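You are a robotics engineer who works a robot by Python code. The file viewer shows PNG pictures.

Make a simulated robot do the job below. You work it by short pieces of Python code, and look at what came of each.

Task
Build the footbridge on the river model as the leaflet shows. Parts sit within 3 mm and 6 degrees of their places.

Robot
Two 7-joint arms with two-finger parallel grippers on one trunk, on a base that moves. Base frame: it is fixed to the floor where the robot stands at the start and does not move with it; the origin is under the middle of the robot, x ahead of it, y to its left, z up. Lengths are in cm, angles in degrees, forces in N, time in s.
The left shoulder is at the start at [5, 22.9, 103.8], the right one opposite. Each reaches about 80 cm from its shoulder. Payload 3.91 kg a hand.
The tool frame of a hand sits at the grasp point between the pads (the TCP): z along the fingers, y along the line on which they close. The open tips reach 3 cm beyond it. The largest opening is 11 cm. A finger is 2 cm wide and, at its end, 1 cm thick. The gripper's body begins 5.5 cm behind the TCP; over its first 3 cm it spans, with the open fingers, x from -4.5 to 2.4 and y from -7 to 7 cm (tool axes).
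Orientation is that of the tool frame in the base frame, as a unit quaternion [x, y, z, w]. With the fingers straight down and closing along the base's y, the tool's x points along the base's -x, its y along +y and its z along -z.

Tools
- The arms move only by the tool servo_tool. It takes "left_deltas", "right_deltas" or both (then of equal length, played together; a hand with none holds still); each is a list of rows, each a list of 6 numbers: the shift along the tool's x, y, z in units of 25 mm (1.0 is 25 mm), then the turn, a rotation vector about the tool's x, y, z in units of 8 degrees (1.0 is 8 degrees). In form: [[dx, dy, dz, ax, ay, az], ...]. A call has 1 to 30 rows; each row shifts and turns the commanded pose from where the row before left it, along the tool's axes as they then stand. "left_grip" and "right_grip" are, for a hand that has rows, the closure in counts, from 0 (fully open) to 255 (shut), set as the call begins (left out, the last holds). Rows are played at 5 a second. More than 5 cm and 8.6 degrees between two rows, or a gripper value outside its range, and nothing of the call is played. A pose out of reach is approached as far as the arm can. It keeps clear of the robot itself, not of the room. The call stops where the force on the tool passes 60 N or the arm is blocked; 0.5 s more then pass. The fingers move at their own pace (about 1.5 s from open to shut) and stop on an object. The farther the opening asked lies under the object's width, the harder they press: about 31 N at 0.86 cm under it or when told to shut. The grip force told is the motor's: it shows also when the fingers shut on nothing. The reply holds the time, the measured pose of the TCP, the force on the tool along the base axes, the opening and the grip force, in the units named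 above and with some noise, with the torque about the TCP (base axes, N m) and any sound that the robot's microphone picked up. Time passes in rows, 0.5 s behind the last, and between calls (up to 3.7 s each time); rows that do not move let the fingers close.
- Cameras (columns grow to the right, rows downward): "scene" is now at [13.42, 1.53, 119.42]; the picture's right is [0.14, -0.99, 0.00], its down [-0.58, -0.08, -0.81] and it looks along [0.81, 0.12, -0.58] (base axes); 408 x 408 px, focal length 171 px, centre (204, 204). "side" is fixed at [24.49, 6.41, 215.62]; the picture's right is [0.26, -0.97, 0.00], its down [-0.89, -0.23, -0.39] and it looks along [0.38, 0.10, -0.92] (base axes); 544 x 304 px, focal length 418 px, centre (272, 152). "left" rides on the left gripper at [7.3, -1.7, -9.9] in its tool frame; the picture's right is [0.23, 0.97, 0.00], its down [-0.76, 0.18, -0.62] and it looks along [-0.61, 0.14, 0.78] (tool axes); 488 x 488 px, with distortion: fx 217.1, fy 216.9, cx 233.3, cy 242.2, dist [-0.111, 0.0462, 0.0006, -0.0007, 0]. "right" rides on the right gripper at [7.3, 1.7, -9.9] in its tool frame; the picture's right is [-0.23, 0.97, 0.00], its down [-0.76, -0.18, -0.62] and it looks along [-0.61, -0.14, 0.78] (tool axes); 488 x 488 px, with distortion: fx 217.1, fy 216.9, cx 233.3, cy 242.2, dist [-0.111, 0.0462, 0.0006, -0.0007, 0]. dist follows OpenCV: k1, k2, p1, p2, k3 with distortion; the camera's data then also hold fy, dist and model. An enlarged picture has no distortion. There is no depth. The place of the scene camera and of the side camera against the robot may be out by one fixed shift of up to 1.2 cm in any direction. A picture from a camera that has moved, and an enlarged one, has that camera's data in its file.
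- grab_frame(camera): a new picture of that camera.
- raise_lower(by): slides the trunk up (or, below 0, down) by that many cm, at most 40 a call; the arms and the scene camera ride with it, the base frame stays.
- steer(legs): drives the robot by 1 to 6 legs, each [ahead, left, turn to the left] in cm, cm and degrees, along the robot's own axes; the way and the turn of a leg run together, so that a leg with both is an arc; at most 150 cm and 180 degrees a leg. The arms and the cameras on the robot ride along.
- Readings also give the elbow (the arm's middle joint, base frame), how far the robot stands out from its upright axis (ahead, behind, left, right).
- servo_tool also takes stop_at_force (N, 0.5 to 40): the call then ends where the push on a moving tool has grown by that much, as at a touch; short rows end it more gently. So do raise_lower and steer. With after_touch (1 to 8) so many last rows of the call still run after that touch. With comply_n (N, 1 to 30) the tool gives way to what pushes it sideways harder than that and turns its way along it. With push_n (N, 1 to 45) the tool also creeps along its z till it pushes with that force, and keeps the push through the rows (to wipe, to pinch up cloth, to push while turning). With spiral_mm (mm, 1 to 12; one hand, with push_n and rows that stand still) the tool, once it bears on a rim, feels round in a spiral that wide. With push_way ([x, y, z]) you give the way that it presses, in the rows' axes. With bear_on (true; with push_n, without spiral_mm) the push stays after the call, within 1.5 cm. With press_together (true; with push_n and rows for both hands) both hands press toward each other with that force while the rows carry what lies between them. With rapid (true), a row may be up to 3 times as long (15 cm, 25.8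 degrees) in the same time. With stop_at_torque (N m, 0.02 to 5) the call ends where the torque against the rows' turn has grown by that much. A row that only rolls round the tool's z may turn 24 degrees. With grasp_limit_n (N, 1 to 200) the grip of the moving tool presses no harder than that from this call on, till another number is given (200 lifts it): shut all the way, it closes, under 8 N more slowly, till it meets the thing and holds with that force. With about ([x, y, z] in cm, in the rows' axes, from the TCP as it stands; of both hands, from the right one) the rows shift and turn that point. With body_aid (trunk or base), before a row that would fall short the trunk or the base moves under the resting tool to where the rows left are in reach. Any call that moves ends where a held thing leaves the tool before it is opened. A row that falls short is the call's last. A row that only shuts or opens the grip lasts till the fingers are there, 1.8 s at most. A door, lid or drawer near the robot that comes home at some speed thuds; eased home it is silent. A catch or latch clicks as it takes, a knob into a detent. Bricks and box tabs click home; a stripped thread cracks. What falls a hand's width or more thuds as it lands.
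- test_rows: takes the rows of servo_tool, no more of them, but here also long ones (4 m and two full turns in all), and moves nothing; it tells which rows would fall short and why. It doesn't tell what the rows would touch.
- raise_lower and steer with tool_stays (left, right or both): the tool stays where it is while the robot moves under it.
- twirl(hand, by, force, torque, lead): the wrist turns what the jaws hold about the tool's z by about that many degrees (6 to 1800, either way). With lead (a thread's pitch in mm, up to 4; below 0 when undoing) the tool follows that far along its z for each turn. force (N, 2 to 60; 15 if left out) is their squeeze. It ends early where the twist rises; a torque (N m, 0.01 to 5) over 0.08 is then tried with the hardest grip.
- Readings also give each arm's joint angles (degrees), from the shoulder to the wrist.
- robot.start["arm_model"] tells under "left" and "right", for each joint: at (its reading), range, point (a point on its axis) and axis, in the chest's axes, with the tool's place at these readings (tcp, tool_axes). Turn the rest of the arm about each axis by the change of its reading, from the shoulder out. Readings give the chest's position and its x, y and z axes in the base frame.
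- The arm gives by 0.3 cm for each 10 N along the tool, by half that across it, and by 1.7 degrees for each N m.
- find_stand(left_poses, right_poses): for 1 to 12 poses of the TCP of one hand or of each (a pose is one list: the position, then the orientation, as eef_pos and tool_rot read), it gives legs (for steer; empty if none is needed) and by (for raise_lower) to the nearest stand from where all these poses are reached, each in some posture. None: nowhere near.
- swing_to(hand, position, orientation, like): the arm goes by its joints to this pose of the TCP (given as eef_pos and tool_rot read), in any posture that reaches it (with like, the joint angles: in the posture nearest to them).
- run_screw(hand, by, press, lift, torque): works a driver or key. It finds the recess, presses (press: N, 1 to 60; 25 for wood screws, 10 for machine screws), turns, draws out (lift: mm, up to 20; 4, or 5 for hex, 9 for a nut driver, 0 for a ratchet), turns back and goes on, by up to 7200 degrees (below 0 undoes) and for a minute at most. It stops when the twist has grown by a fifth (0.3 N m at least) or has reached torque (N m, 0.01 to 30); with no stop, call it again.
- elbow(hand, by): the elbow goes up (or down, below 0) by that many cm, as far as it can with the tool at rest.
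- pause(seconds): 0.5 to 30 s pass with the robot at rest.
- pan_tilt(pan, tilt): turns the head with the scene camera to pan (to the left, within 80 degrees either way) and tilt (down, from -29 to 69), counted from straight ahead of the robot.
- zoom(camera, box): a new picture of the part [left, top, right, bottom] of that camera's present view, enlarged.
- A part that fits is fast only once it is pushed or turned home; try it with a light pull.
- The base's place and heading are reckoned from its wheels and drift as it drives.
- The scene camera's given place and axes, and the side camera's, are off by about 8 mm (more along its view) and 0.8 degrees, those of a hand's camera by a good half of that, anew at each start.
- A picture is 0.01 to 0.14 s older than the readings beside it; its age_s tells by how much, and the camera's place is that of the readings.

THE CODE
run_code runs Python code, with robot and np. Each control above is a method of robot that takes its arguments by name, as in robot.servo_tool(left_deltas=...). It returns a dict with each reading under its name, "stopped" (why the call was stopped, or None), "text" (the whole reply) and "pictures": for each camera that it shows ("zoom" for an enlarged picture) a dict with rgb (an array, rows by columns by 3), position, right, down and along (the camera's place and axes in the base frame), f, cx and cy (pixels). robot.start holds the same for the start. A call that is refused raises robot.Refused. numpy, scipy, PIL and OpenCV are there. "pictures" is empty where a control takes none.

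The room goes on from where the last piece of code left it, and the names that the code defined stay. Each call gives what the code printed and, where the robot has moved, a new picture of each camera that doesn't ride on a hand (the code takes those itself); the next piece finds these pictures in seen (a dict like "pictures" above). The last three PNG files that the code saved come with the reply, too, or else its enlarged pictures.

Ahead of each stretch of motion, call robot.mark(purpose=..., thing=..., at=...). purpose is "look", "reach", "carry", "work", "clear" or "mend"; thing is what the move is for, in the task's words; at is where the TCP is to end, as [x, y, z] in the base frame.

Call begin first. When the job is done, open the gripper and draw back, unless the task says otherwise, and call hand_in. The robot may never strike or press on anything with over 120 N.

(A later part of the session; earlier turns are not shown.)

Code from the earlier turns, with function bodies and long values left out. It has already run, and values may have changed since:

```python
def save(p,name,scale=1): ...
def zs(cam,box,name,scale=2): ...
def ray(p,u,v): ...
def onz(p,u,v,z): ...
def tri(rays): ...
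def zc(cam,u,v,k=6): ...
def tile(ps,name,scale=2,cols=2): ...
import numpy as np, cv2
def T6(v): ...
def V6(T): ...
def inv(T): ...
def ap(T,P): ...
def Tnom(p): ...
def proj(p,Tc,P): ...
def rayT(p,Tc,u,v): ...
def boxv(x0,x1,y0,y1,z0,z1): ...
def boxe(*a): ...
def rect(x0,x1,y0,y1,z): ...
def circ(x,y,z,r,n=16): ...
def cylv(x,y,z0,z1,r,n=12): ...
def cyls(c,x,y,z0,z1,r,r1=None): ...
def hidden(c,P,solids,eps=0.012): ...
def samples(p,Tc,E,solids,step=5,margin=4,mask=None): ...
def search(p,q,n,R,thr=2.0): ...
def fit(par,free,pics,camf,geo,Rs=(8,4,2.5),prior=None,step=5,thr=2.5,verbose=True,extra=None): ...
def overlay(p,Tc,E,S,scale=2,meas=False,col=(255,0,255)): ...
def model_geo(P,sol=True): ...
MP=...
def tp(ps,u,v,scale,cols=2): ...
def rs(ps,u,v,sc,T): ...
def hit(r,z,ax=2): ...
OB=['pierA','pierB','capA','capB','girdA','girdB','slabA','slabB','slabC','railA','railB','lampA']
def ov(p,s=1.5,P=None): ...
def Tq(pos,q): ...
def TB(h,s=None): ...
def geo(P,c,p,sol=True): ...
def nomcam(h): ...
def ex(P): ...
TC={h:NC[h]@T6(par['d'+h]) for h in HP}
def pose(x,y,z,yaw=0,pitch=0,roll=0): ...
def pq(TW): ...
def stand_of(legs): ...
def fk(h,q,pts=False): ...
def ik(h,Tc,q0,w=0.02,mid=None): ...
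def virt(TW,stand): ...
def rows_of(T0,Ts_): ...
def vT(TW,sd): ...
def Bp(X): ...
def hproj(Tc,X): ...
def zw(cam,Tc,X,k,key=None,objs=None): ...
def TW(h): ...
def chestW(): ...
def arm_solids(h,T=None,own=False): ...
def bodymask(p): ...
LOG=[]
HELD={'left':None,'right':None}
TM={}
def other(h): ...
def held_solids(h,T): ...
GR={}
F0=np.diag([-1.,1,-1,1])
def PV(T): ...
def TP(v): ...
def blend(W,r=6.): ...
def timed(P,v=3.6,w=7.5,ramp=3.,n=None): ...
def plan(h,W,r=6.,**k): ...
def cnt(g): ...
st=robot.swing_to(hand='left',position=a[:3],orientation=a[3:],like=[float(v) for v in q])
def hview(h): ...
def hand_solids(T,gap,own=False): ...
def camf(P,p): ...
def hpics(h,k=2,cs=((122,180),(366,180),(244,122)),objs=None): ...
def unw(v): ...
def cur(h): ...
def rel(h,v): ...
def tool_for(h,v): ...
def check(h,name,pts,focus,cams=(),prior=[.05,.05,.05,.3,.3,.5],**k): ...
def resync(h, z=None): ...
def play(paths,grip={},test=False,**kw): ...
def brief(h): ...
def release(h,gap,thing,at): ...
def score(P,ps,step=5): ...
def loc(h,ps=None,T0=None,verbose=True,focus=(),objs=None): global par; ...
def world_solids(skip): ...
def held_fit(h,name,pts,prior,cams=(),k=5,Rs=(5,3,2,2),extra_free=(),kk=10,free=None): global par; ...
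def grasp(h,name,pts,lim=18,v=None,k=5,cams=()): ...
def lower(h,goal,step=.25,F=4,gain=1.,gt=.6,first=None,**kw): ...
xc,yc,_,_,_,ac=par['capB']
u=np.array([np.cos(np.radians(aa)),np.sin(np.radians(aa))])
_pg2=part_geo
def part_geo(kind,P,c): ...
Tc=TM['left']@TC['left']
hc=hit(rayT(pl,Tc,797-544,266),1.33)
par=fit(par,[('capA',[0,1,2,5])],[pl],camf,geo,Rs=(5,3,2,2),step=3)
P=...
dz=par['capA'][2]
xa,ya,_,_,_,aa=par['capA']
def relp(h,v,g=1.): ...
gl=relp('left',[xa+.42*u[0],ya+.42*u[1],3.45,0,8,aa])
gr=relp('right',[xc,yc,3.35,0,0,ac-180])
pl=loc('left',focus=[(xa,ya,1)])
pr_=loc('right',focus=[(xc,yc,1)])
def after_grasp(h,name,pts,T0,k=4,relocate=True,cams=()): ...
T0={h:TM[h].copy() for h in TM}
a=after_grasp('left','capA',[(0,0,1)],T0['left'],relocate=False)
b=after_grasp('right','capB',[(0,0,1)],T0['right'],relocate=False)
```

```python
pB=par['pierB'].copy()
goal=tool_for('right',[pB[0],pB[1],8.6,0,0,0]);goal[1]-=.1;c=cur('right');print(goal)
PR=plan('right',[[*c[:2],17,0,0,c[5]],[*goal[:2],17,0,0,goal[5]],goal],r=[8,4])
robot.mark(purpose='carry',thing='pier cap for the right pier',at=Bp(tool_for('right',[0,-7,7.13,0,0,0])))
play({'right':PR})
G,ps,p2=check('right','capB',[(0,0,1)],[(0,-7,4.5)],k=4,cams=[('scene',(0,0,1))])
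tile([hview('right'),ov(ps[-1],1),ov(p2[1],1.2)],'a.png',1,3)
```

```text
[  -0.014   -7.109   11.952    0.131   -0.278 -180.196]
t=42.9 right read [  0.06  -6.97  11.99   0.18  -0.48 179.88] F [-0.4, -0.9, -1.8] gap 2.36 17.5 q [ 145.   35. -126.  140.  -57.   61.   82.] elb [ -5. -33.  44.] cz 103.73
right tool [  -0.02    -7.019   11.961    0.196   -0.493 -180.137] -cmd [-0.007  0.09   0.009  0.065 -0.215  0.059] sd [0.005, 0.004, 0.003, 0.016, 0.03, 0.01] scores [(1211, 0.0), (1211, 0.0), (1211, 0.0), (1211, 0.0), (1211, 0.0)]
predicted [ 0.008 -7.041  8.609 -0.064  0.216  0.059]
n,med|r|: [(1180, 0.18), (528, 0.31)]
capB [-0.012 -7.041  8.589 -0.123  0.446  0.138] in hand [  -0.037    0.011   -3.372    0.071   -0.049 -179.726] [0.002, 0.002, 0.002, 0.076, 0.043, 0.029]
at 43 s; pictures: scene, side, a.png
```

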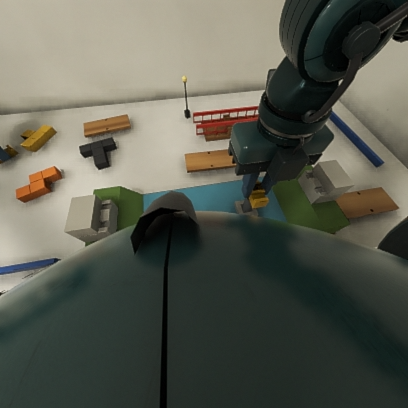

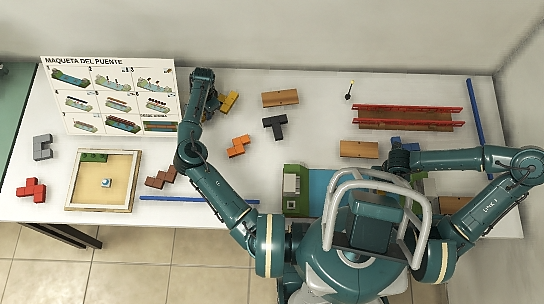

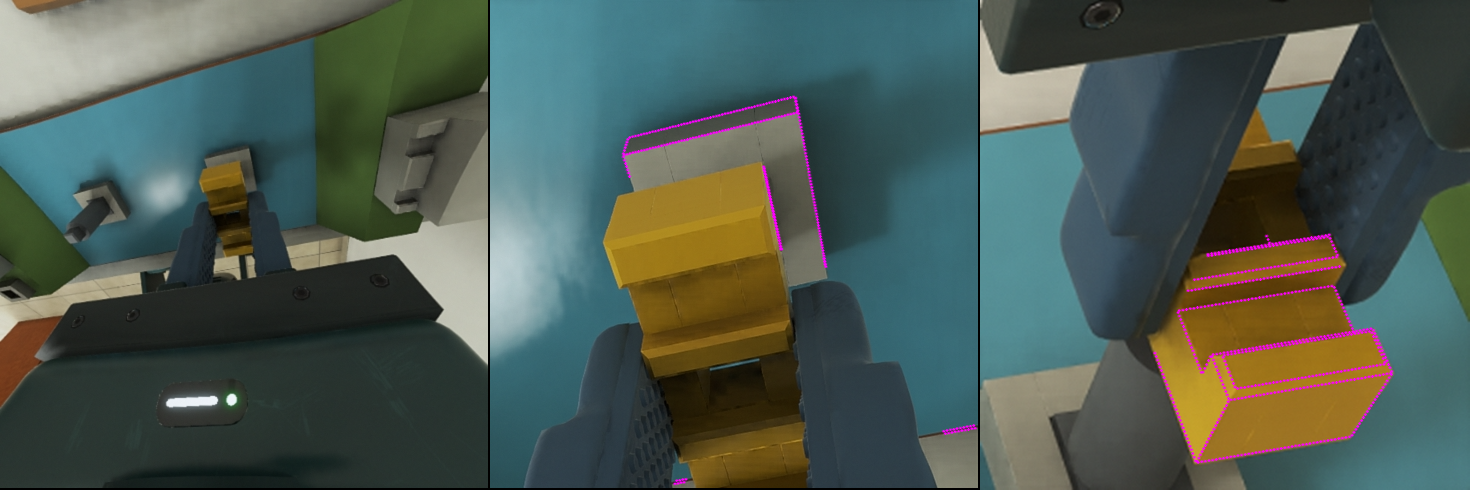

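```python
lower('right',[pB[0]-.01,pB[1]+.01,7.08,0,0,0],F=4)
G,ps,p2=check('right','capB',[(0,0,1)],[(0,-7,4.5)],k=4,cams=[('scene',(0,0,1))])
if st['stopped']: resync('right')
tile([ov(p2[0],1),p2[1]],'a.png',.9,2)
```

```text
correction [ 0.002  0.022 -1.529 -0.039  0.129 -0.059]
t=45.1 right read [  0.02  -6.88  10.59   0.18  -0.48 179.88] F [-0.4, -0.8, 0.1] gap 2.36 17.7 q [ 143.   33. -127.  140.  -60.   59.   84.] elb [ -4. -33.  45.] cz 103.72
  >> stopped in row 7 (right hand): the force on the tool changed by as much as was asked; the commanded pose now lies on the row's line, as far along as the tool got
right tool [  -0.005   -6.895   10.58     0.23    -0.452 -180.12 ] -cmd [-0.027 -0.02  -0.007  0.051  0.028  0.003] sd [0.005, 0.004, 0.003, 0.018, 0.03, 0.011] scores [(1107, 0.0), (1107, 0.0), (1107, 0.0), (1107, 0.0), (1107, 0.0)]
predicted [ 0.026 -6.919  7.227 -0.098  0.174  0.076]
n,med|r|: [(1193, 0.17), (440, 0.33)]
capB [ 0.009 -6.918  7.208 -0.147  0.325  0.13 ] in hand [  -0.04     0.009   -3.372    0.081   -0.128 -179.75 ] [0.002, 0.002, 0.002, 0.077, 0.043, 0.032]
at 45 s; pictures: scene, side, a.png
```

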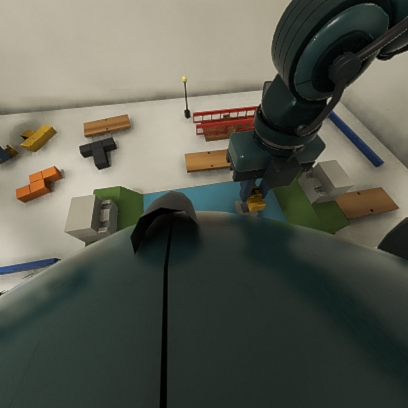

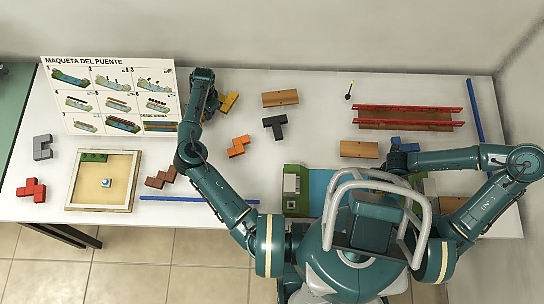

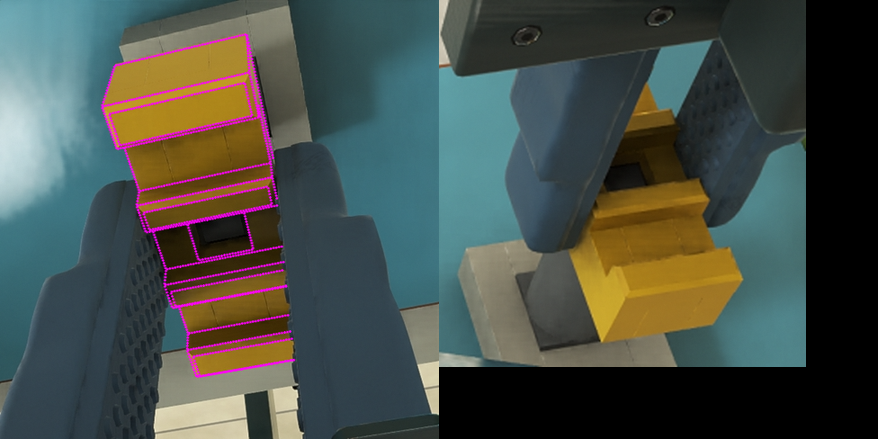

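```python
release('right',4.2,'pier cap for the right pier',[0,-7,18])
ps=loc('right',objs=['model','pierA','slabB']);G,p2=held_fit('right','capB',[(0,0,1)],[.1,.1,.1,.5,.5,1],k=4,cams=[('scene',(0,0,1))],Rs=(8,5,3,2,2))
xg,yg,_,_,_,ag=par['girdB'];c=cur('right')
PR=plan('right',[[*c[:2],18.5,0,0,c[5]],[xg-1,yg+1.5,16,0,0,ag-270],[xg,yg,7,0,0,ag-270]],r=[3.5,7])
pA=par['pierA'].copy();goal=tool_for('left',[pA[0],pA[1],8.6,0,0,-180]);c=cur('left');print(goal)
PL=plan('left',[[c[0]+.6,c[1]-.7,9,0,8,c[5]],[25,41,15,0,8,-52],[*goal[:2],17.5,0,8,goal[5]],goal],r=[2.5,6,4])
print(len(PL),len(PR))
robot.mark(purpose='carry',thing='pier cap for the left pier',at=Bp(tool_for('left',[0,7,7.13,0,0,180])))
play({'left':PL,'right':PR})
G,ps,p3=check('left','capA',[(0,0,1)],[(0,7,4.5)],k=4)
pr_=loc('right')
tile([hview('left'),ov(p3[0],1),hview('right')],'a.png',1,3)
```

```text
t=45.6 right read [  0.02  -6.88  10.59   0.18  -0.48 179.88] F [1.1, 0.3, 0.4] gap 4.16 0.1 q [ 143.   33. -127.  140.  -60.   59.   84.] elb [ -4. -33.  45.] cz 103.73
  >> left_mean force: [-0.25, -0.39, 0.31]
  >> right_mean force: [0.22, -0.01, 0.39]
right tool [  -0.006   -6.895   10.577    0.223   -0.457 -180.127] -cmd [ 0.005  0.193 -0.042  0.131 -0.308  0.128] sd [0.005, 0.006, 0.004, 0.02, 0.032, 0.011] scores [(1004, 0.0), (1004, 0.0), (1004, 0.0), (1004, 0.0), (1004, 0.0)]
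n,med|r|: [(1381, 0.16), (458, 0.35)]
capB [-0.004 -6.924  7.206 -0.145  0.192  0.061] in hand [  -0.029    0.016   -3.371    0.076   -0.266 -179.813] [0.002, 0.001, 0.002, 0.062, 0.042, 0.025]
[  -0.408    7.004   12.023    0.067    7.776 -180.061]
26 20
t=51.4 left read [  -0.18    6.84   12.19    0.03    7.49 -179.75] F [0.3, 0.9, 0.3] gap 2.35 18.0 q [117.  15. -94. 129. 105. -79. -67.] elb [ 6. 35. 38.] cz 103.7
t=51.4 right read [  26.76  -46.09    7.02   -0.01   -0.11 -177.82] F [-0.7, 0.2, -0.3] gap 4.16 0.0 q [ 109.   54. -123.   53.  -71.   83.   -8.] elb [ -3. -41.  29.] cz 103.7
left tool [  -0.194    6.865   12.049    0.072    7.615 -179.658] -cmd [ 0.214 -0.139  0.027  0.006 -0.161  0.403] sd [0.004, 0.004, 0.003, 0.016, 0.021, 0.009] scores [(1310, 0.0), (1310, 0.0), (1310, 0.0), (1310, 0.0), (797, 0.16)]
predicted [   0.187    6.859    8.626    0.005   -0.161 -179.598]
n,med|r|: [(1255, 0.17)]
capA [   0.191    6.863    8.639   -0.054   -0.152 -179.633] in hand [ 0.07  -0.    -3.432 -0.131 -7.767  0.035] [0.003, 0.003, 0.005, 0.086, 0.053, 0.035]
right tool [  26.824  -46.072    6.907   -0.045    0.054 -177.59 ] -cmd [-0.106  0.044 -0.093 -0.045  0.054 -0.281] sd [0.006, 0.004, 0.013, 0.051, 0.063, 0.016] scores [(1256, 0.0), (1256, 0.0), (1256, 0.0), (1256, 0.0), (1256, 0.0)]
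at 51 s; pictures: scene, side, a.png
```

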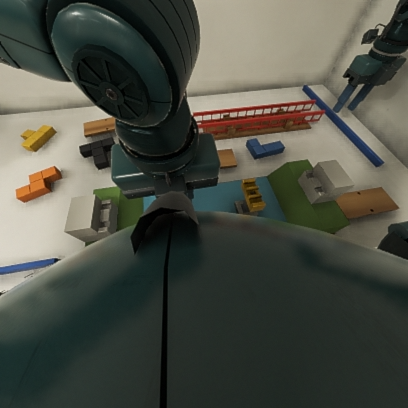

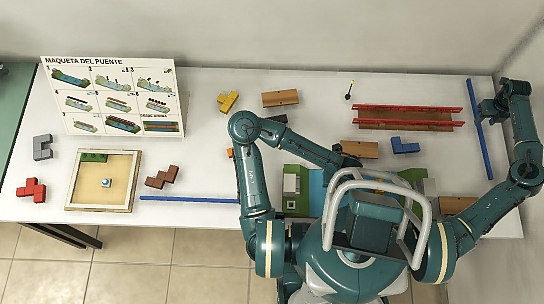

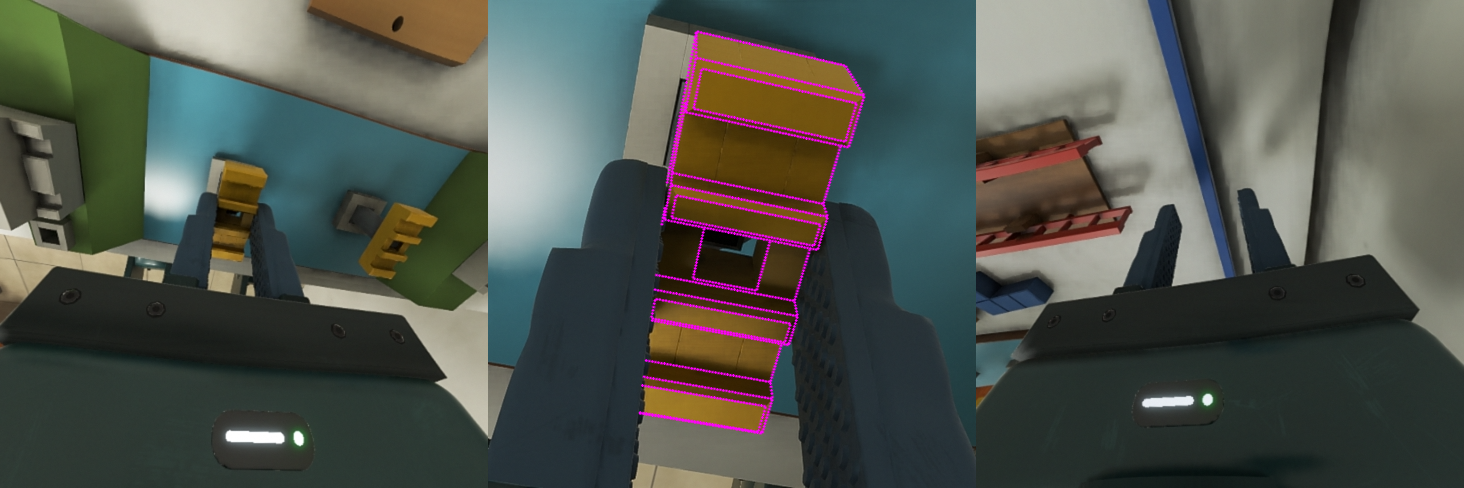

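```python
lower('left',[pA[0],pA[1]-.01,8.38,0,0,-180],F=0,gain=.9)
G,ps,p3=check('left','capA',[(0,0,1)],[(0,7,4.5)],k=4)
if np.abs(par['capA'][:2]-pA[:2]).max()<.1:
    lower('left',[pA[0],pA[1]-.01,7.17,0,0,-180],F=4,gain=.7)
    G,ps,p3=check('left','capA',[(0,0,1)],[(0,7,4.5)],k=4)
    if st['stopped']: resync('left')
tile([ov(p3[0],1)],'a.png',.9,1)
```

```text
correction [-0.191  0.118 -0.247 -0.004  0.096 -0.363]
t=51.9 left read [ -0.38   7.01  11.77   0.06   8.07 179.79] F [1.0, -1.0, 0.1] gap 2.35 17.6 q [117.  15. -95. 130. 104. -78. -67.] elb [ 6. 35. 37.] cz 103.7
left tool [  -0.373    7.009   11.841    0.207    8.164 -180.129] -cmd [ 0.227 -0.113  0.066  0.144  0.292  0.295] sd [0.004, 0.005, 0.003, 0.017, 0.021, 0.01] scores [(1261, 0.0), (769, 0.16), (769, 0.16), (767, 0.16), (621, 0.11)]
predicted [  0.042   6.992   8.421   0.139   0.388 179.913]
n,med|r|: [(1241, 0.17)]
capA [  0.046   6.995   8.435   0.092   0.404 179.871] in hand [ 0.069  0.    -3.431 -0.116 -7.76   0.028] [0.003, 0.003, 0.005, 0.093, 0.053, 0.037]
correction [-0.029 -0.008 -1.248 -0.084 -0.233  0.048]
t=53.9 left read [ -0.41   7.13  10.68   0.01   7.61 179.79] F [0.2, 0.7, -0.3] gap 2.35 17.2 q [116.  14. -96. 131. 103. -78. -66.] elb [ 6. 34. 37.] cz 103.7
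  >> stopped in row 5 (left hand): the force on the tool changed by as much as was asked; the commanded pose now lies on the row's line, as far along as the tool got
left tool [  -0.437    7.036   10.64     0.101    7.668 -180.15 ] -cmd [-0.025 -0.095 -0.036  0.088  0.057  0.061] sd [0.004, 0.005, 0.003, 0.018, 0.022, 0.01] scores [(1181, 0.0), (1181, 0.0), (1181, 0.0), (1181, 0.0), (1181, 0.0)]
predicted [ -0.052   7.026   7.217   0.034  -0.108 179.906]
n,med|r|: [(1257, 0.18)]
capA [ -0.049   7.025   7.23    0.082  -0.124 179.89 ] in hand [ 0.071  0.004 -3.432 -0.026 -7.792  0.054] [0.003, 0.003, 0.005, 0.09, 0.054, 0.037]
at 54 s; pictures: scene, side, a.png
```

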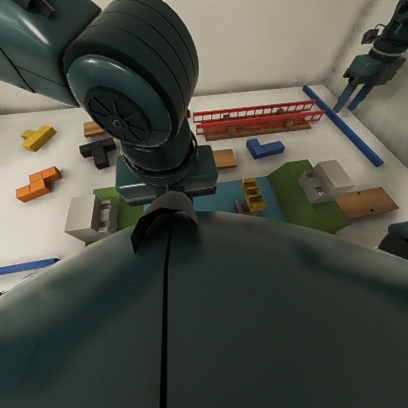

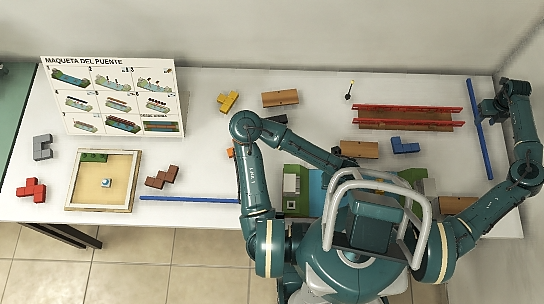

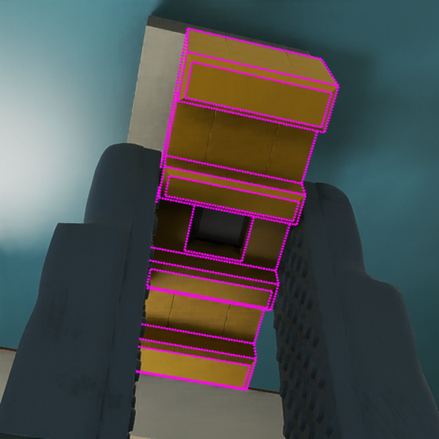

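```python
release('left',4.2,'pier cap for the left pier',[0,7,18])
_mg=model_geo
par.update(g0=1.15,g1=2.25,rz=9.05,gy=18.63)
def model_geo(P,sol=True):
    E,S=_mg(P);g=type('o',(),P);E=[E]
    for s in (1,-1):
        for x0,x1 in ((-g.ax,-g.g1),(-g.g0,g.g0),(g.g1,g.ax)):
            E.append(boxe(x0,x1,s*g.ay0,s*g.ay1,g.az0,g.rz));r=rect(x0+.1,x1-.1,s*(g.ay0+.1),s*(g.ay1-.1),g.rz+.11);E.append(r);S=S+[np.r_[boxv(x0,x1,s*g.ay0,s*g.ay1,g.az0,g.rz),r[:,0]]]
    return np.concatenate(E),S
def reg_scene(verbose=True):
    global par
    Tc=T6(par['scene']);occ=arm_solids('left',TM['left'])+arm_solids('right',TM['right'])+held_solids('left',TM['left'])+held_solids('right',TM['right'])
    ob=['model']+[o for o in OB if o not in HELD.values()]
    SP=[zw('scene',Tc,X,5,objs=ob) for X in ([2,20,8],[2,-21,8],[14,1,1],[28,-30,3])]
    for p in SP:p['occ']=occ;p['_mask']=bodymask(p)
    o=par['scene'].copy()
    par=fit(par,[('scene',[0,1,2])],SP,camf,geo,Rs=(5,3),prior={'scene':.05},verbose=False)
    par=fit(par,['scene'],SP,camf,geo,Rs=(2.5,2),prior={'scene':[.1]*3+[.03]*3},verbose=verbose)
    if verbose:print('scene',par['scene'],par['scene']-o)
    return SP
ps=loc('left',objs=['model','pierB','slabB'],focus=[(0,19.3,9)]);G,p2=held_fit('left','capA',[(0,0,1)],[.1,.1,.1,.5,.5,1],k=4,Rs=(8,5,3,2,2))
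SP=reg_scene()
P=fit(par,['g0','g1','rz','ay0','ay1','az0','az1','scene','Tleft'],SP+ps+MP,camf,geo,Rs=(3,2,2),step=3,prior={'scene':.03,'Tleft':.03})
print({k:round(P[k],3) for k in ('g0','g1','rz','ay0','ay1','az0','az1')});par=P
p=zw('scene',T6(par['scene']),[0,-7,8],10,objs=['capB']);par=fit(par,['capB'],[p],camf,geo,Rs=(4,2),prior={'capB':[.1,.1,.01,.1,.1,.5]});print(par['capB'])
x1,y1,_,_,_,a1=par['girdA'];c=cur('left')
PL=plan('left',[[c[0]-.5,c[1],19,0,6,c[5]],[x1+2,y1-3,19,0,0,a1-90],[x1,y1,7,0,0,a1-90]],r=[4,8])
play({'left':PL},test=True)
tile([ov(ps[-1],1),ov(SP[1],1.2)],'a.png',1,2)
```

```text
t=54.4 left read [ -0.41   7.13  10.68   0.01   7.61 179.79] F [-0.4, -0.2, -0.6] gap 4.16 0.2 q [116.  14. -96. 131. 103. -78. -66.] elb [ 6. 35. 37.] cz 103.7
  >> left_mean force: [-0.11, 0.11, 0.04]
  >> right_mean force: [0.36, 0.16, -0.11]
left tool [  -0.455    7.04    10.633    0.091    7.777 -180.163] -cmd [ 0.174 -0.073 -0.047  0.113  0.138  0.213] sd [0.003, 0.004, 0.003, 0.014, 0.02, 0.011] scores [(1443, 0.0), (1252, 0.04), (1250, 0.04), (1246, 0.04), (751, 0.14)]
n,med|r|: [(1428, 0.16)]
capA [ -0.07    7.022   7.209  -0.009   0.056 179.882] in hand [ 0.082  0.011 -3.444 -0.107 -7.721  0.058] [0.004, 0.002, 0.006, 0.066, 0.064, 0.027]
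n,med|r|: [(246, 0.31), (581, 0.27), (3, 0.05), (727, 0.15)]
scene [ -15.368    5.417   35.046 -150.43    -0.451 -100.583] [ 0.     0.004 -0.055 -0.012 -0.006 -0.004]
n,med|r|: [(411, 0.25), (978, 0.21), (5, 0.1), (1221, 0.15), (1334, 0.21), (916, 0.28), (696, 0.17), (1442, 0.22), (1754, 0.27), (1439, 0.25), (1509, 0.26), (988, 0.13), (1191, 0.25)]
{'g0': np.float64(1.155), 'g1': np.float64(2.247), 'rz': np.float64(8.988), 'ay0': np.float64(18.626), 'ay1': np.float64(20.086), 'az0': np.float64(8.518), 'az1': np.float64(11.1)}
n,med|r|: [(705, 0.3)]
[-0.03  -6.917  7.212 -0.021  0.132 -0.029]
20 rows: every row is in reach
at 54 s; pictures: scene, side, a.png
```

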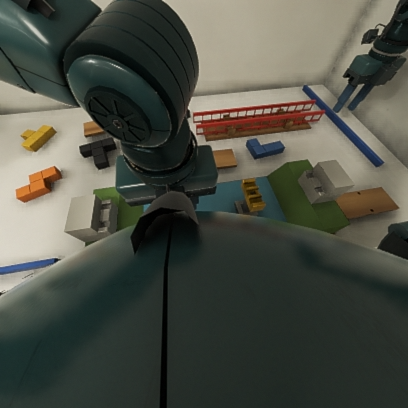

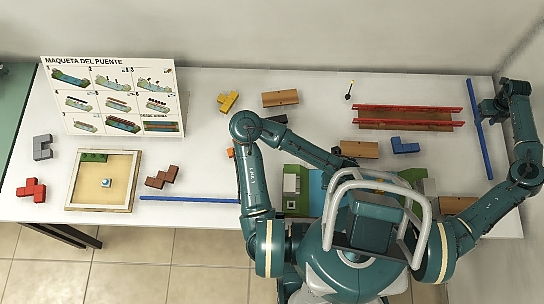

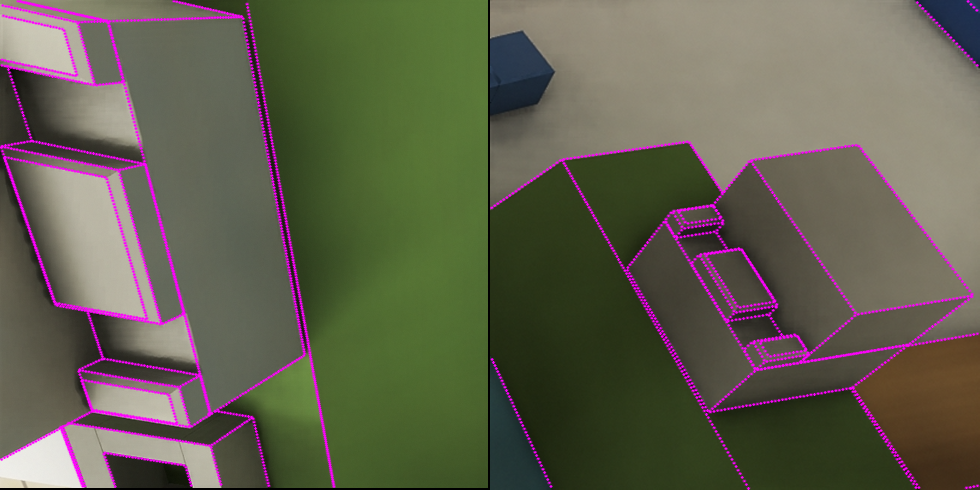

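```python
robot.mark(purpose='reach',thing='first girder',at=Bp([x1,y1,3.4]))
play({'left':PL})
def findobj(name,pts,cam='side',k=8,free=[0,1,5],Rs=(6,3,2),prior=.5):
    global par
    To=T6(par[name]);ps=[]
    for X in pts:
        p=zw(cam,T6(par[cam]),ap(To,X),k,objs=[name]);p['occ']=arm_solids('left')+arm_solids('right')+world_solids([name]);ps.append(p)
        if cam=='scene':p['_mask']=bodymask(p)
    P=fit(par,[(name,free)],ps,camf,geo,Rs=Rs,prior={name:prior},step=3);print(name,P[name],'moved',P[name]-par[name],'score',score(P,ps));return P[name],ps
g,pg=findobj('girdA',[(0,17,1),(0,-17,1)])
pl=loc('left')
tile([hview('left'),ov(pg[0],.9),ov(pg[1],.9)],'a.png',1,3)
```

```text
t=59.5 left read [ -3.68  51.52   6.91   0.09   0.07 -89.93] F [0.1, -0.3, -0.8] gap 4.16 0.1 q [ 85. 116. -82. 132.  94. -92. -74.] elb [-33.  58.  25.] cz 103.69
n,med|r|: [(99, 0.11), (359, 0.14)]
girdA [-3.649 51.543  0.     0.     0.    -0.252] moved [0.001 0.01  0.    0.    0.    0.004] score 227.09398927025626
left tool [ -3.751  51.457   6.871   0.07    0.055 -89.957] -cmd [-0.101 -0.077 -0.129  0.07   0.055  0.299] sd [0.01, 0.15, 0.041, 0.089, 0.097, 0.019] scores [(826, 0.0), (819, 0.07), (819, 0.07), (819, 0.07), (808, 0.14)]
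at 60 s; pictures: scene, side, a.png
```

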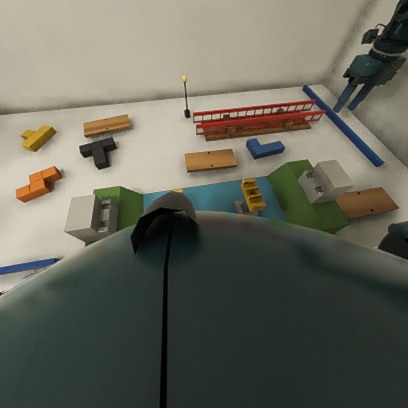

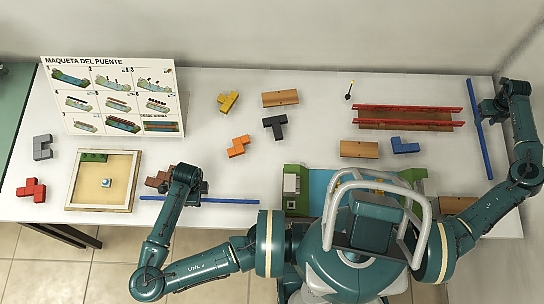

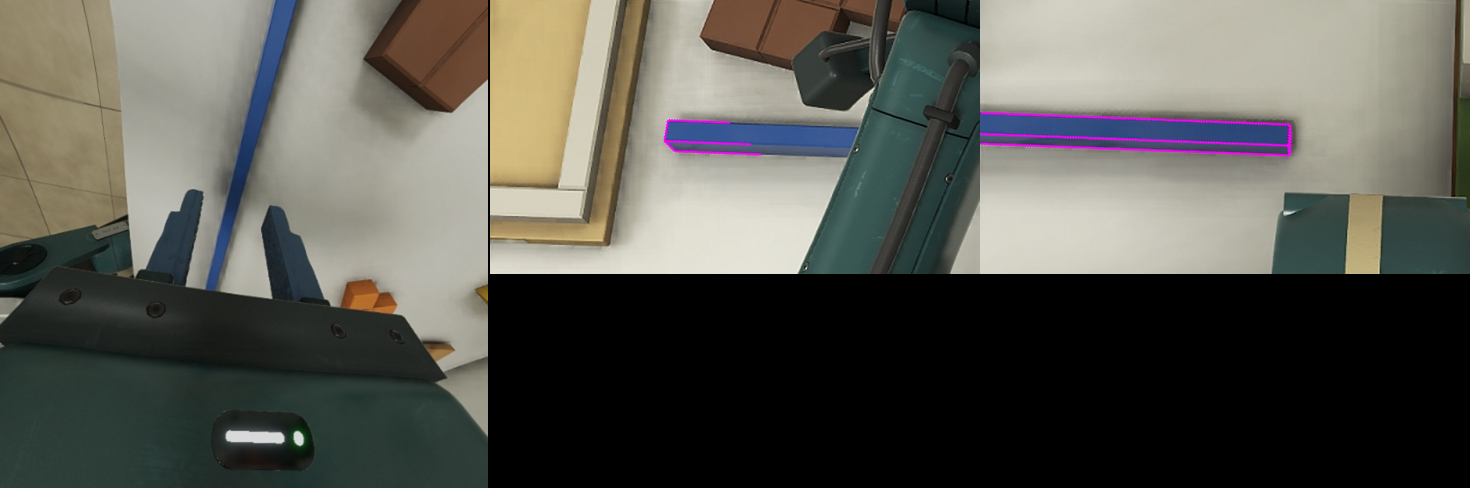

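```python
g=relp('left',[x1,y1,3.35,0,0,a1-90])
play({'left':plan('left',[g],v=1.2)},grip={'left':2.6})
pl=loc('left')
d=V6(F0@inv(TM['left'])@T6(par['girdA']));print(d)
if abs(d[1])<.15 and LOG[-1]['sd'][0]<.03:
    T0=TM['left'].copy()
    play({'left':[cur('left')]},grip={'left':0},grasp_limit_n=26)
    HELD['left']='girdA'
    par['girdA'],pg=findobj('girdA',[(0,17,1),(0,-17,1)]);GR['left']=inv(T0)@T6(par['girdA']);print(V6(F0@GR['left']))
tile([hview('left')],'a.png',.8,1)
```

```text
t=61.0 left read [ -3.53  51.42   3.34   0.09   0.07 -89.93] F [0.5, 0.0, 0.0] gap 2.56 0.0 q [ 84. 116. -89. 132.  89. -85. -74.] elb [-33.  58.  25.] cz 103.68
left tool [ -3.612  51.448   3.285   0.111   0.028 -89.949] -cmd [-0.063 -0.162 -0.195  0.111  0.028  0.457] sd [0.005, 0.15, 0.019, 0.074, 0.092, 0.019] scores [(1560, 0.0), (1514, 0.07), (1512, 0.07), (1473, 0.14), (466, 1.35)]
[-0.084 -0.044 -3.285 -0.029  0.111 89.693]
t=62.0 left read [ -3.54  51.42   3.36   0.09   0.07 -89.93] F [0.9, -0.4, -0.1] gap 0.93 22.7 q [ 84. 116. -89. 132.  89. -85. -74.] elb [-33.  58.  25.] cz 103.68
  >> left_mean force: [0.1, 0.03, 0.06]
  >> right_mean force: [-0.09, 0.15, 0.06]
n,med|r|: [(109, 0.12), (359, 0.15)]
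girdA [-3.595 51.544  0.     0.     0.    -0.153] moved [0.055 0.011 0.    0.    0.    0.103] score 228.51057214817345
[-0.095  0.011 -3.285 -0.029  0.111 89.796]
at 62 s; pictures: scene, side, a.png
```

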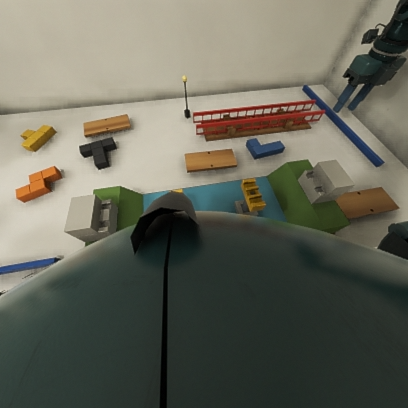

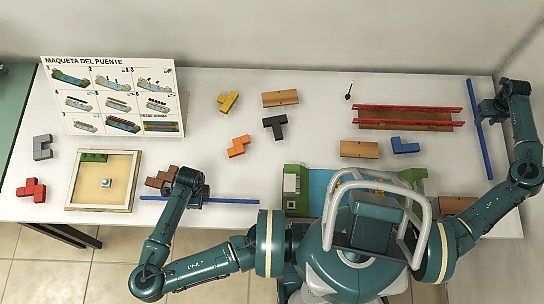

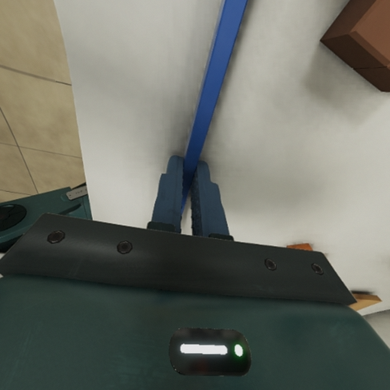

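```python
goal=tool_for('left',[-1.7,0,11.7,0,0,0])+[-.08,.1,.08,0,0,-.3];c=cur('left');print(goal)
PL=plan('left',[[c[0]+.5,c[1],18.5,0,0,c[5]],[1.5,27,18.5,0,0,c[5]],[*goal[:2],17.5,0,0,goal[5]],goal],r=[5,12,2.5],v=3.2)
robot.mark(purpose='carry',thing='first girder',at=Bp(tool_for('left',[-1.7,0,8.52,0,0,0])))
play({'left':PL})
def longcheck(h,name,zc_=1.,L=19.3,Rs=(10,6,3,2,2),extra=()):
    ps=loc(h);SP=reg_scene();par[name]=V6(TM[h]@GR[h]);print('predicted',par[name])
    G,p2=held_fit(h,name,[(0,5*np.sign(GR[h][0,1]),zc_)],[.2,.2,.2,1,1,1],cams=[(c,(0,s*L,zc_)) for c in ('scene','side') for s in (1,-1)]+list(extra),k=2,kk=9,Rs=Rs)
    return G,ps,p2
G,ps,p2=longcheck('left','girdA')
tile([ov(p,1) for p in p2[1:]],'a.png',1,2)
```

```text
[ -1.797   0.004  15.065   0.111   0.028 -90.096]
t=67.1 left read [ -1.62  -0.22  15.06   0.09   0.07 -89.86] F [1.3, 0.0, -0.2] gap 0.93 23.3 q [106.   2. -82. 114. 108. -92.  23.] elb [ 8. 28. 33.] cz 103.81
left tool [ -1.607  -0.242  14.97    0.003   0.083 -89.899] -cmd [ 0.19  -0.246 -0.095 -0.108  0.055  0.197] sd [0.004, 0.004, 0.005, 0.013, 0.027, 0.015] scores [(1821, 0.0), (1821, 0.0), (1821, 0.0), (1821, 0.0), (1395, 0.21)]
n,med|r|: [(432, 0.25), (321, 0.17)]
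scene [ -15.379    5.428   35.089 -150.411   -0.457 -100.593] [-0.002  0.005  0.057  0.005 -0.002 -0.008]
predicted [-1.596 -0.143 11.685  0.054  0.108 -0.102]
n,med|r|: [(934, 0.19), (267, 0.33), (280, 0.19), (313, 1.19), (72, 0.54)]
girdA [-1.609 -0.036 11.65  -0.247  0.152 -0.153] in hand [-0.201 -0.002 -3.32  -0.33   0.155 89.746] [0.002, 0.005, 0.003, 0.018, 0.072, 0.011]
at 67 s; pictures: scene, side, a.png
```

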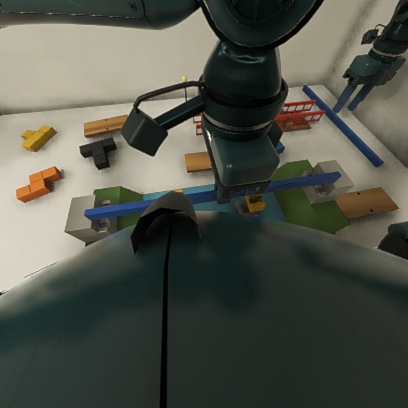

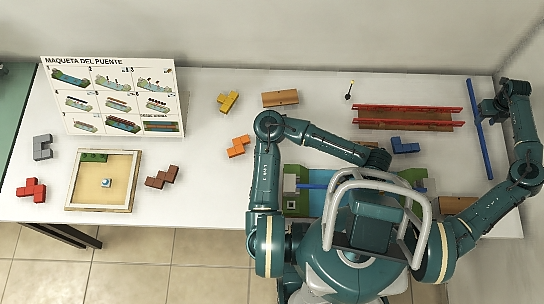

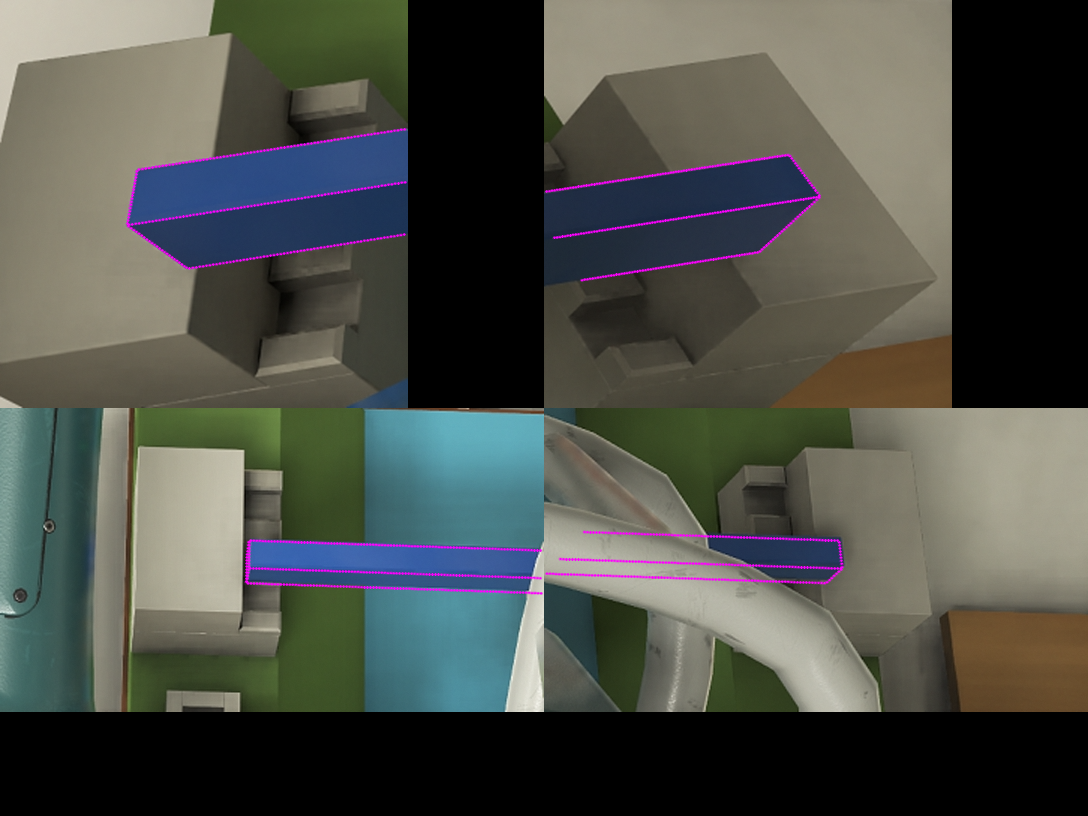

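```python
SM=np.zeros((304,544),np.uint8)
cv2.fillPoly(SM,[np.array([(320,304),(320,215),(325,183),(334,168),(352,166),(395,174),(412,183),(430,203),(434,215),(470,215),(470,304)]),np.array([(240,304),(240,207),(285,207),(287,222),(325,216),(325,304)])],1);SM=SM>0
def sidemask(p):
    h,w=p['rgb'].shape[:2];v,u=np.mgrid[:h,:w]
    U=((u+.5-p['cx'])/p['f']*417.6+272).astype(int).clip(0,543);V=((v+.5-p['cy'])/p['f']*417.6+152).astype(int).clip(0,303)
    return SM[V,U]
PLACED=['pierA','pierB','capA','capB']
def shot(cam,X,k,objs):
    p=zw(cam,camf(par,{'key':cam}),X,k,objs=objs)
    p['occ']=sum([hand_solids(TM[a],st[a+'_finger_gap']+.1,True) if a==cam else arm_solids(a,TM[a]) for a in ('left','right')],[])
    if cam=='scene':p['_mask']=bodymask(p)
    if cam=='side':p['_mask']=sidemask(p)
    return p
def joint(h,name,views,predict=True,R0=(9,5,3),also=()):
    global par
    ps=loc(h);SP=reg_scene(False)
    if predict: par[name]=V6(TM[h]@GR[h]);print('predicted',par[name])
    ob=['model']+[o for o in PLACED if o!=name]+[name];To=T6(par[name])
    V=[shot(c,ap(To,X),k,[name]) for c,X,k in views];WS=world_solids([name])
    for p in V:p['occ0']=p['occ'];p['occ']=p['occ']+WS
    par=fit(par,[name],V,camf,geo,Rs=R0,prior={name:[.1,.1,.1,.3,.1,.3]},step=3,verbose=False)
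    for p in V:p['objs']=ob;p['occ']=p['occ0']
    par=fit(par,[name,'scene','T'+h]+list(also),V+SP+ps,camf,geo,Rs=(3,2,2),prior={name:[.2,.2,.2,.5,.2,.5],'scene':[.1]*3+[.03]*3,'T'+h:.05,**{a:[.1]*3+[.2]*3 for a in also}},step=4)
    G=inv(TM[h])@T6(par[name]);print(name,par[name],'in hand',V6(F0@G),list(fit.sd.values())[:6],'scene',par['scene'])
    return G,V
def ends(L,z): return [(c,(0,s*L,z),9) for c in ('scene','side') for s in (1,-1)]
G,V=joint('left','girdA',ends(19.5,.3)+[('left',(0,5,1),2)],predict=False)
tile([ov(p,1.3) for p in V[:3]],'a.png',1,3)
```

```text
left tool [ -1.607  -0.242  14.97    0.003   0.083 -89.9  ] -cmd [ 0.19  -0.245 -0.095 -0.108  0.055  0.196] sd [0.004, 0.004, 0.005, 0.013, 0.028, 0.015] scores [(1812, 0.0), (1812, 0.0), (1812, 0.0), (1812, 0.0), (1394, 0.21)]
n,med|r|: [(902, 0.31), (691, 0.24), (555, 0.57), (297, 0.36), (1920, 0.14), (540, 0.23), (384, 0.25), (403, 0.15), (1372, 0.11), (1146, 0.12)]
girdA [-1.603 -0.051 11.652 -0.199  0.139 -0.109] in hand [-0.186  0.004 -3.318 -0.282  0.142 89.791] [0.002, 0.006, 0.004, 0.023, 0.077, 0.014] scene [ -15.34     5.41    35.105 -150.491   -0.456 -100.569]
at 67 s; pictures: none, as the robot has not moved
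```

```python
GR['left']=G
lower('left',[-1.72,0,11.33,0,0.14,0],F=0,gt=.6)
G,V=joint('left','girdA',ends(19.5,.3)+[('left',(0,5,1),2)])
tile([ov(p,1) for p in V[:3]],'a.png',1,3)
```

```text
correction [-0.116  0.039 -0.323  0.     0.119  0.108]
t=67.9 left read [ -1.77  -0.04  14.69   0.09   0.07 -89.93] F [-0.2, -0.2, -1.2] gap 0.93 22.8 q [106.   2. -82. 114. 108. -91.  24.] elb [ 9. 28. 32.] cz 103.81
left tool [ -1.761  -0.136  14.675   0.001   0.09  -89.928] -cmd [ 0.152 -0.179 -0.067 -0.11  -0.057  0.06 ] sd [0.004, 0.004, 0.005, 0.013, 0.027, 0.015] scores [(1812, 0.0), (1812, 0.0), (1812, 0.0), (1812, 0.0), (1406, 0.21)]
predicted [-1.757  0.055 11.357 -0.192  0.142 -0.136]
n,med|r|: [(872, 0.31), (720, 0.22), (554, 0.55), (359, 0.41), (1912, 0.14), (524, 0.24), (380, 0.15), (418, 0.15), (1387, 0.12), (1145, 0.12)]
girdA [-1.756  0.052 11.354 -0.196  0.163 -0.117] in hand [-0.183  0.005 -3.321 -0.286  0.163 89.81 ] [0.002, 0.006, 0.004, 0.023, 0.078, 0.014] scene [ -15.334    5.422   35.119 -150.522   -0.472 -100.589]
at 68 s; pictures: scene, side, a.png
```

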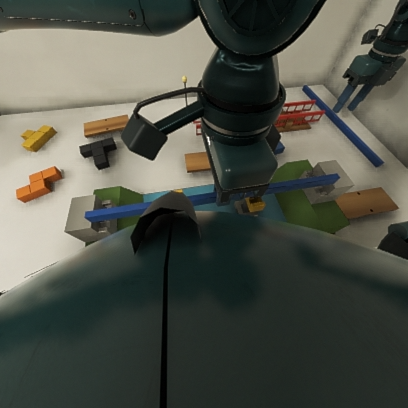

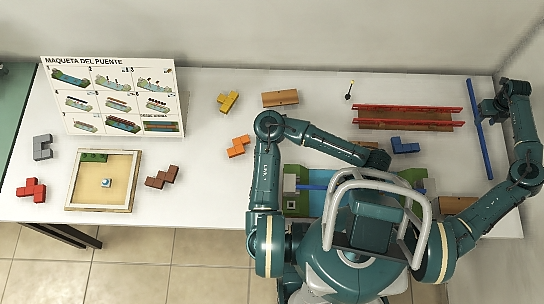

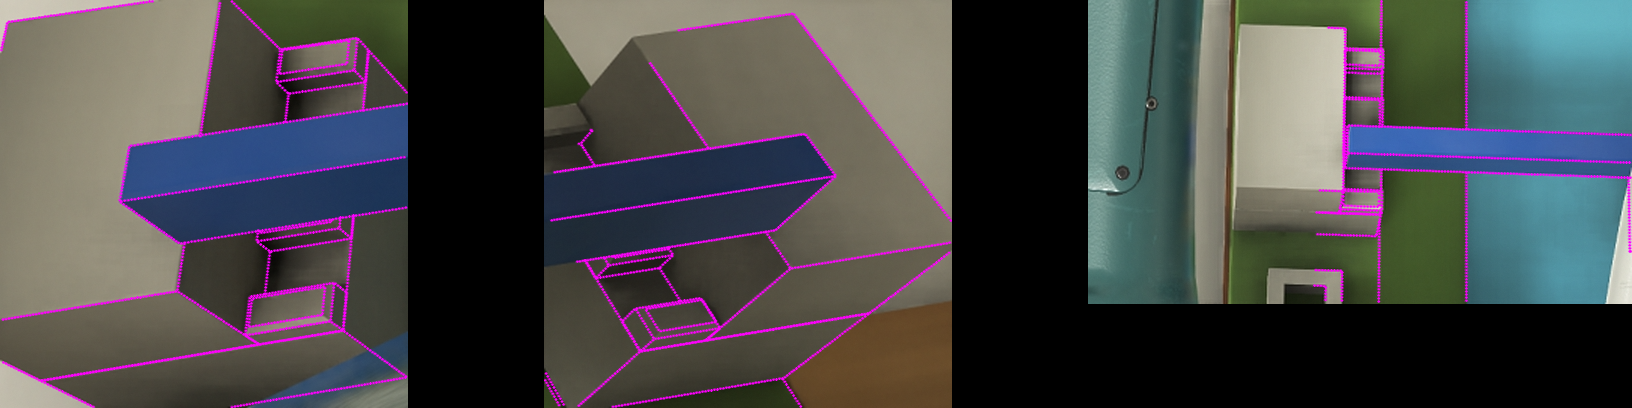

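```python
GR['left']=G;VG=lambda h,s=1:ends(19.5,.3)+[(h,(0,5*s,1),2)]
lower('left',[-1.72,0,10.85,0,0.15,0],F=0,gain=.5,gt=.4,step=.17)
G,V=joint('left','girdA',VG('left'))
if abs(par['girdA'][3])<.45 and abs(par['girdA'][1])<.1:
    GR['left']=G
    lower('left',[-1.72,0,9.4,0,0.15,0],F=3,gain=.5,gt=.4,step=.35)
    G,V=joint('left','girdA',VG('left'))
tile([V[0],V[1]],'a.png',1,2)
```

```text
correction [ 0.018 -0.031 -0.505  0.005  0.078  0.059]
t=68.8 left read [ -1.7   -0.09  14.12   0.09   0.07 -89.93] F [-0.3, 0.0, -1.0] gap 0.93 23.4 q [105.   2. -82. 115. 107. -91.  24.] elb [ 9. 28. 33.] cz 103.81
left tool [ -1.749  -0.124  14.18    0.002   0.091 -89.916] -cmd [ 0.146 -0.135 -0.056 -0.115 -0.135  0.014] sd [0.003, 0.004, 0.005, 0.013, 0.027, 0.015] scores [(1822, 0.0), (1822, 0.0), (1822, 0.0), (1822, 0.0), (1822, 0.0)]
predicted [-1.744  0.064 10.86  -0.195  0.162 -0.105]
n,med|r|: [(897, 0.28), (734, 0.26), (565, 0.42), (338, 0.36), (1907, 0.14), (524, 0.22), (405, 0.24), (433, 0.17), (1382, 0.11), (1153, 0.12)]
girdA [-1.747  0.062 10.858 -0.207  0.219 -0.098] in hand [-0.181  0.002 -3.323 -0.298  0.22  89.817] [0.002, 0.006, 0.004, 0.023, 0.075, 0.013] scene [ -15.313    5.403   35.123 -150.552   -0.46  -100.563]
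correction [ 0.013 -0.035 -1.458  0.028  0.083  0.049]
t=70.2 left read [ -1.71  -0.1   12.76   0.09   0.07 -89.93] F [-0.2, 1.1, 0.2] gap 0.93 22.9 q [104.   2. -84. 116. 105. -90.  24.] elb [ 9. 28. 31.] cz 103.81
left tool [ -1.719  -0.12   12.712  -0.016   0.074 -89.915] -cmd [ 0.163 -0.097 -0.066 -0.161 -0.235 -0.034] sd [0.003, 0.003, 0.004, 0.012, 0.027, 0.014] scores [(1955, 0.0), (1954, 0.0), (1954, 0.0), (1954, 0.0), (995, 0.13)]
predicted [-1.718  0.065  9.389 -0.225  0.237 -0.097]
n,med|r|: [(878, 0.27), (769, 0.23), (564, 0.39), (344, 0.4), (2059, 0.14), (553, 0.21), (432, 0.21), (487, 0.17), (1425, 0.12), (1269, 0.14)]
girdA [-1.718  0.061  9.384 -0.241  0.292 -0.082] in hand [-0.177  0.002 -3.328 -0.315  0.276 89.832] [0.002, 0.007, 0.004, 0.026, 0.077, 0.014] scene [ -15.322    5.397   35.125 -150.539   -0.451 -100.559]
at 70 s; pictures: scene, side, a.png
```

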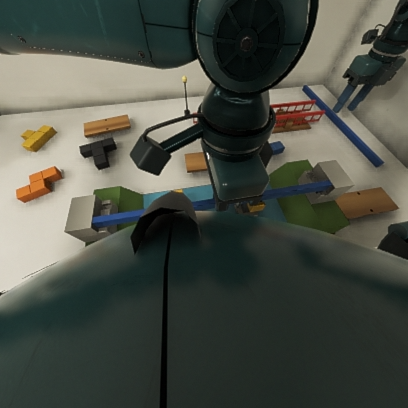

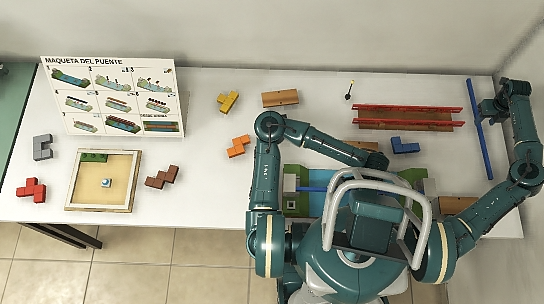

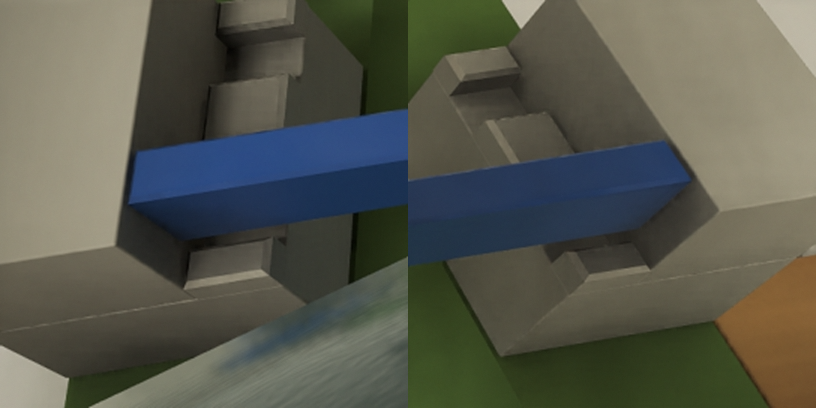

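```python
GR['left']=G
lower('left',[-1.72,0,8.5,0,0.15,0],F=5,gain=0,gt=0,step=.22)
G,V=joint('left','girdA',VG('left'),also=['capA','capB']);print(par['capA'],par['capB'])
if st['stopped']: resync('left')
tile([V[0],V[1],V[4]],'a.png',.9,3)
```

```text
correction [ 0.     0.    -0.885  0.     0.     0.   ]
t=71.5 left read [ -1.76  -0.09  11.97   0.09   0.07 -89.86] F [0.0, -0.8, 2.4] gap 0.93 23.1 q [103.   2. -85. 116. 104. -89.  24.] elb [ 9. 28. 31.] cz 103.82
left tool [ -1.727  -0.146  11.876   0.164   0.173 -89.899] -cmd [ 0.155 -0.122 -0.017  0.02  -0.136 -0.019] sd [0.003, 0.003, 0.004, 0.014, 0.029, 0.016] scores [(1774, 0.0), (1380, 0.17), (1380, 0.17), (1313, 0.16), (1276, 0.18)]
predicted [-1.716  0.041  8.548 -0.141  0.112 -0.067]
n,med|r|: [(816, 0.32), (755, 0.22), (540, 0.49), (320, 0.47), (2045, 0.14), (578, 0.29), (414, 0.21), (454, 0.16), (1412, 0.12), (1301, 0.13)]
girdA [-1.678  0.024  8.568 -0.15   0.172 -0.052] in hand [-0.159  0.04  -3.309 -0.323  0.336 89.847] [0.003, 0.008, 0.006, 0.034, 0.084, 0.018] scene [ -15.328    5.435   35.119 -150.509   -0.481 -100.591]
[ -0.031   7.01    7.217  -0.031  -0.035 180.027] [-0.004 -6.916  7.224 -0.016  0.136 -0.035]
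at 72 s; pictures: scene, side, a.png
```

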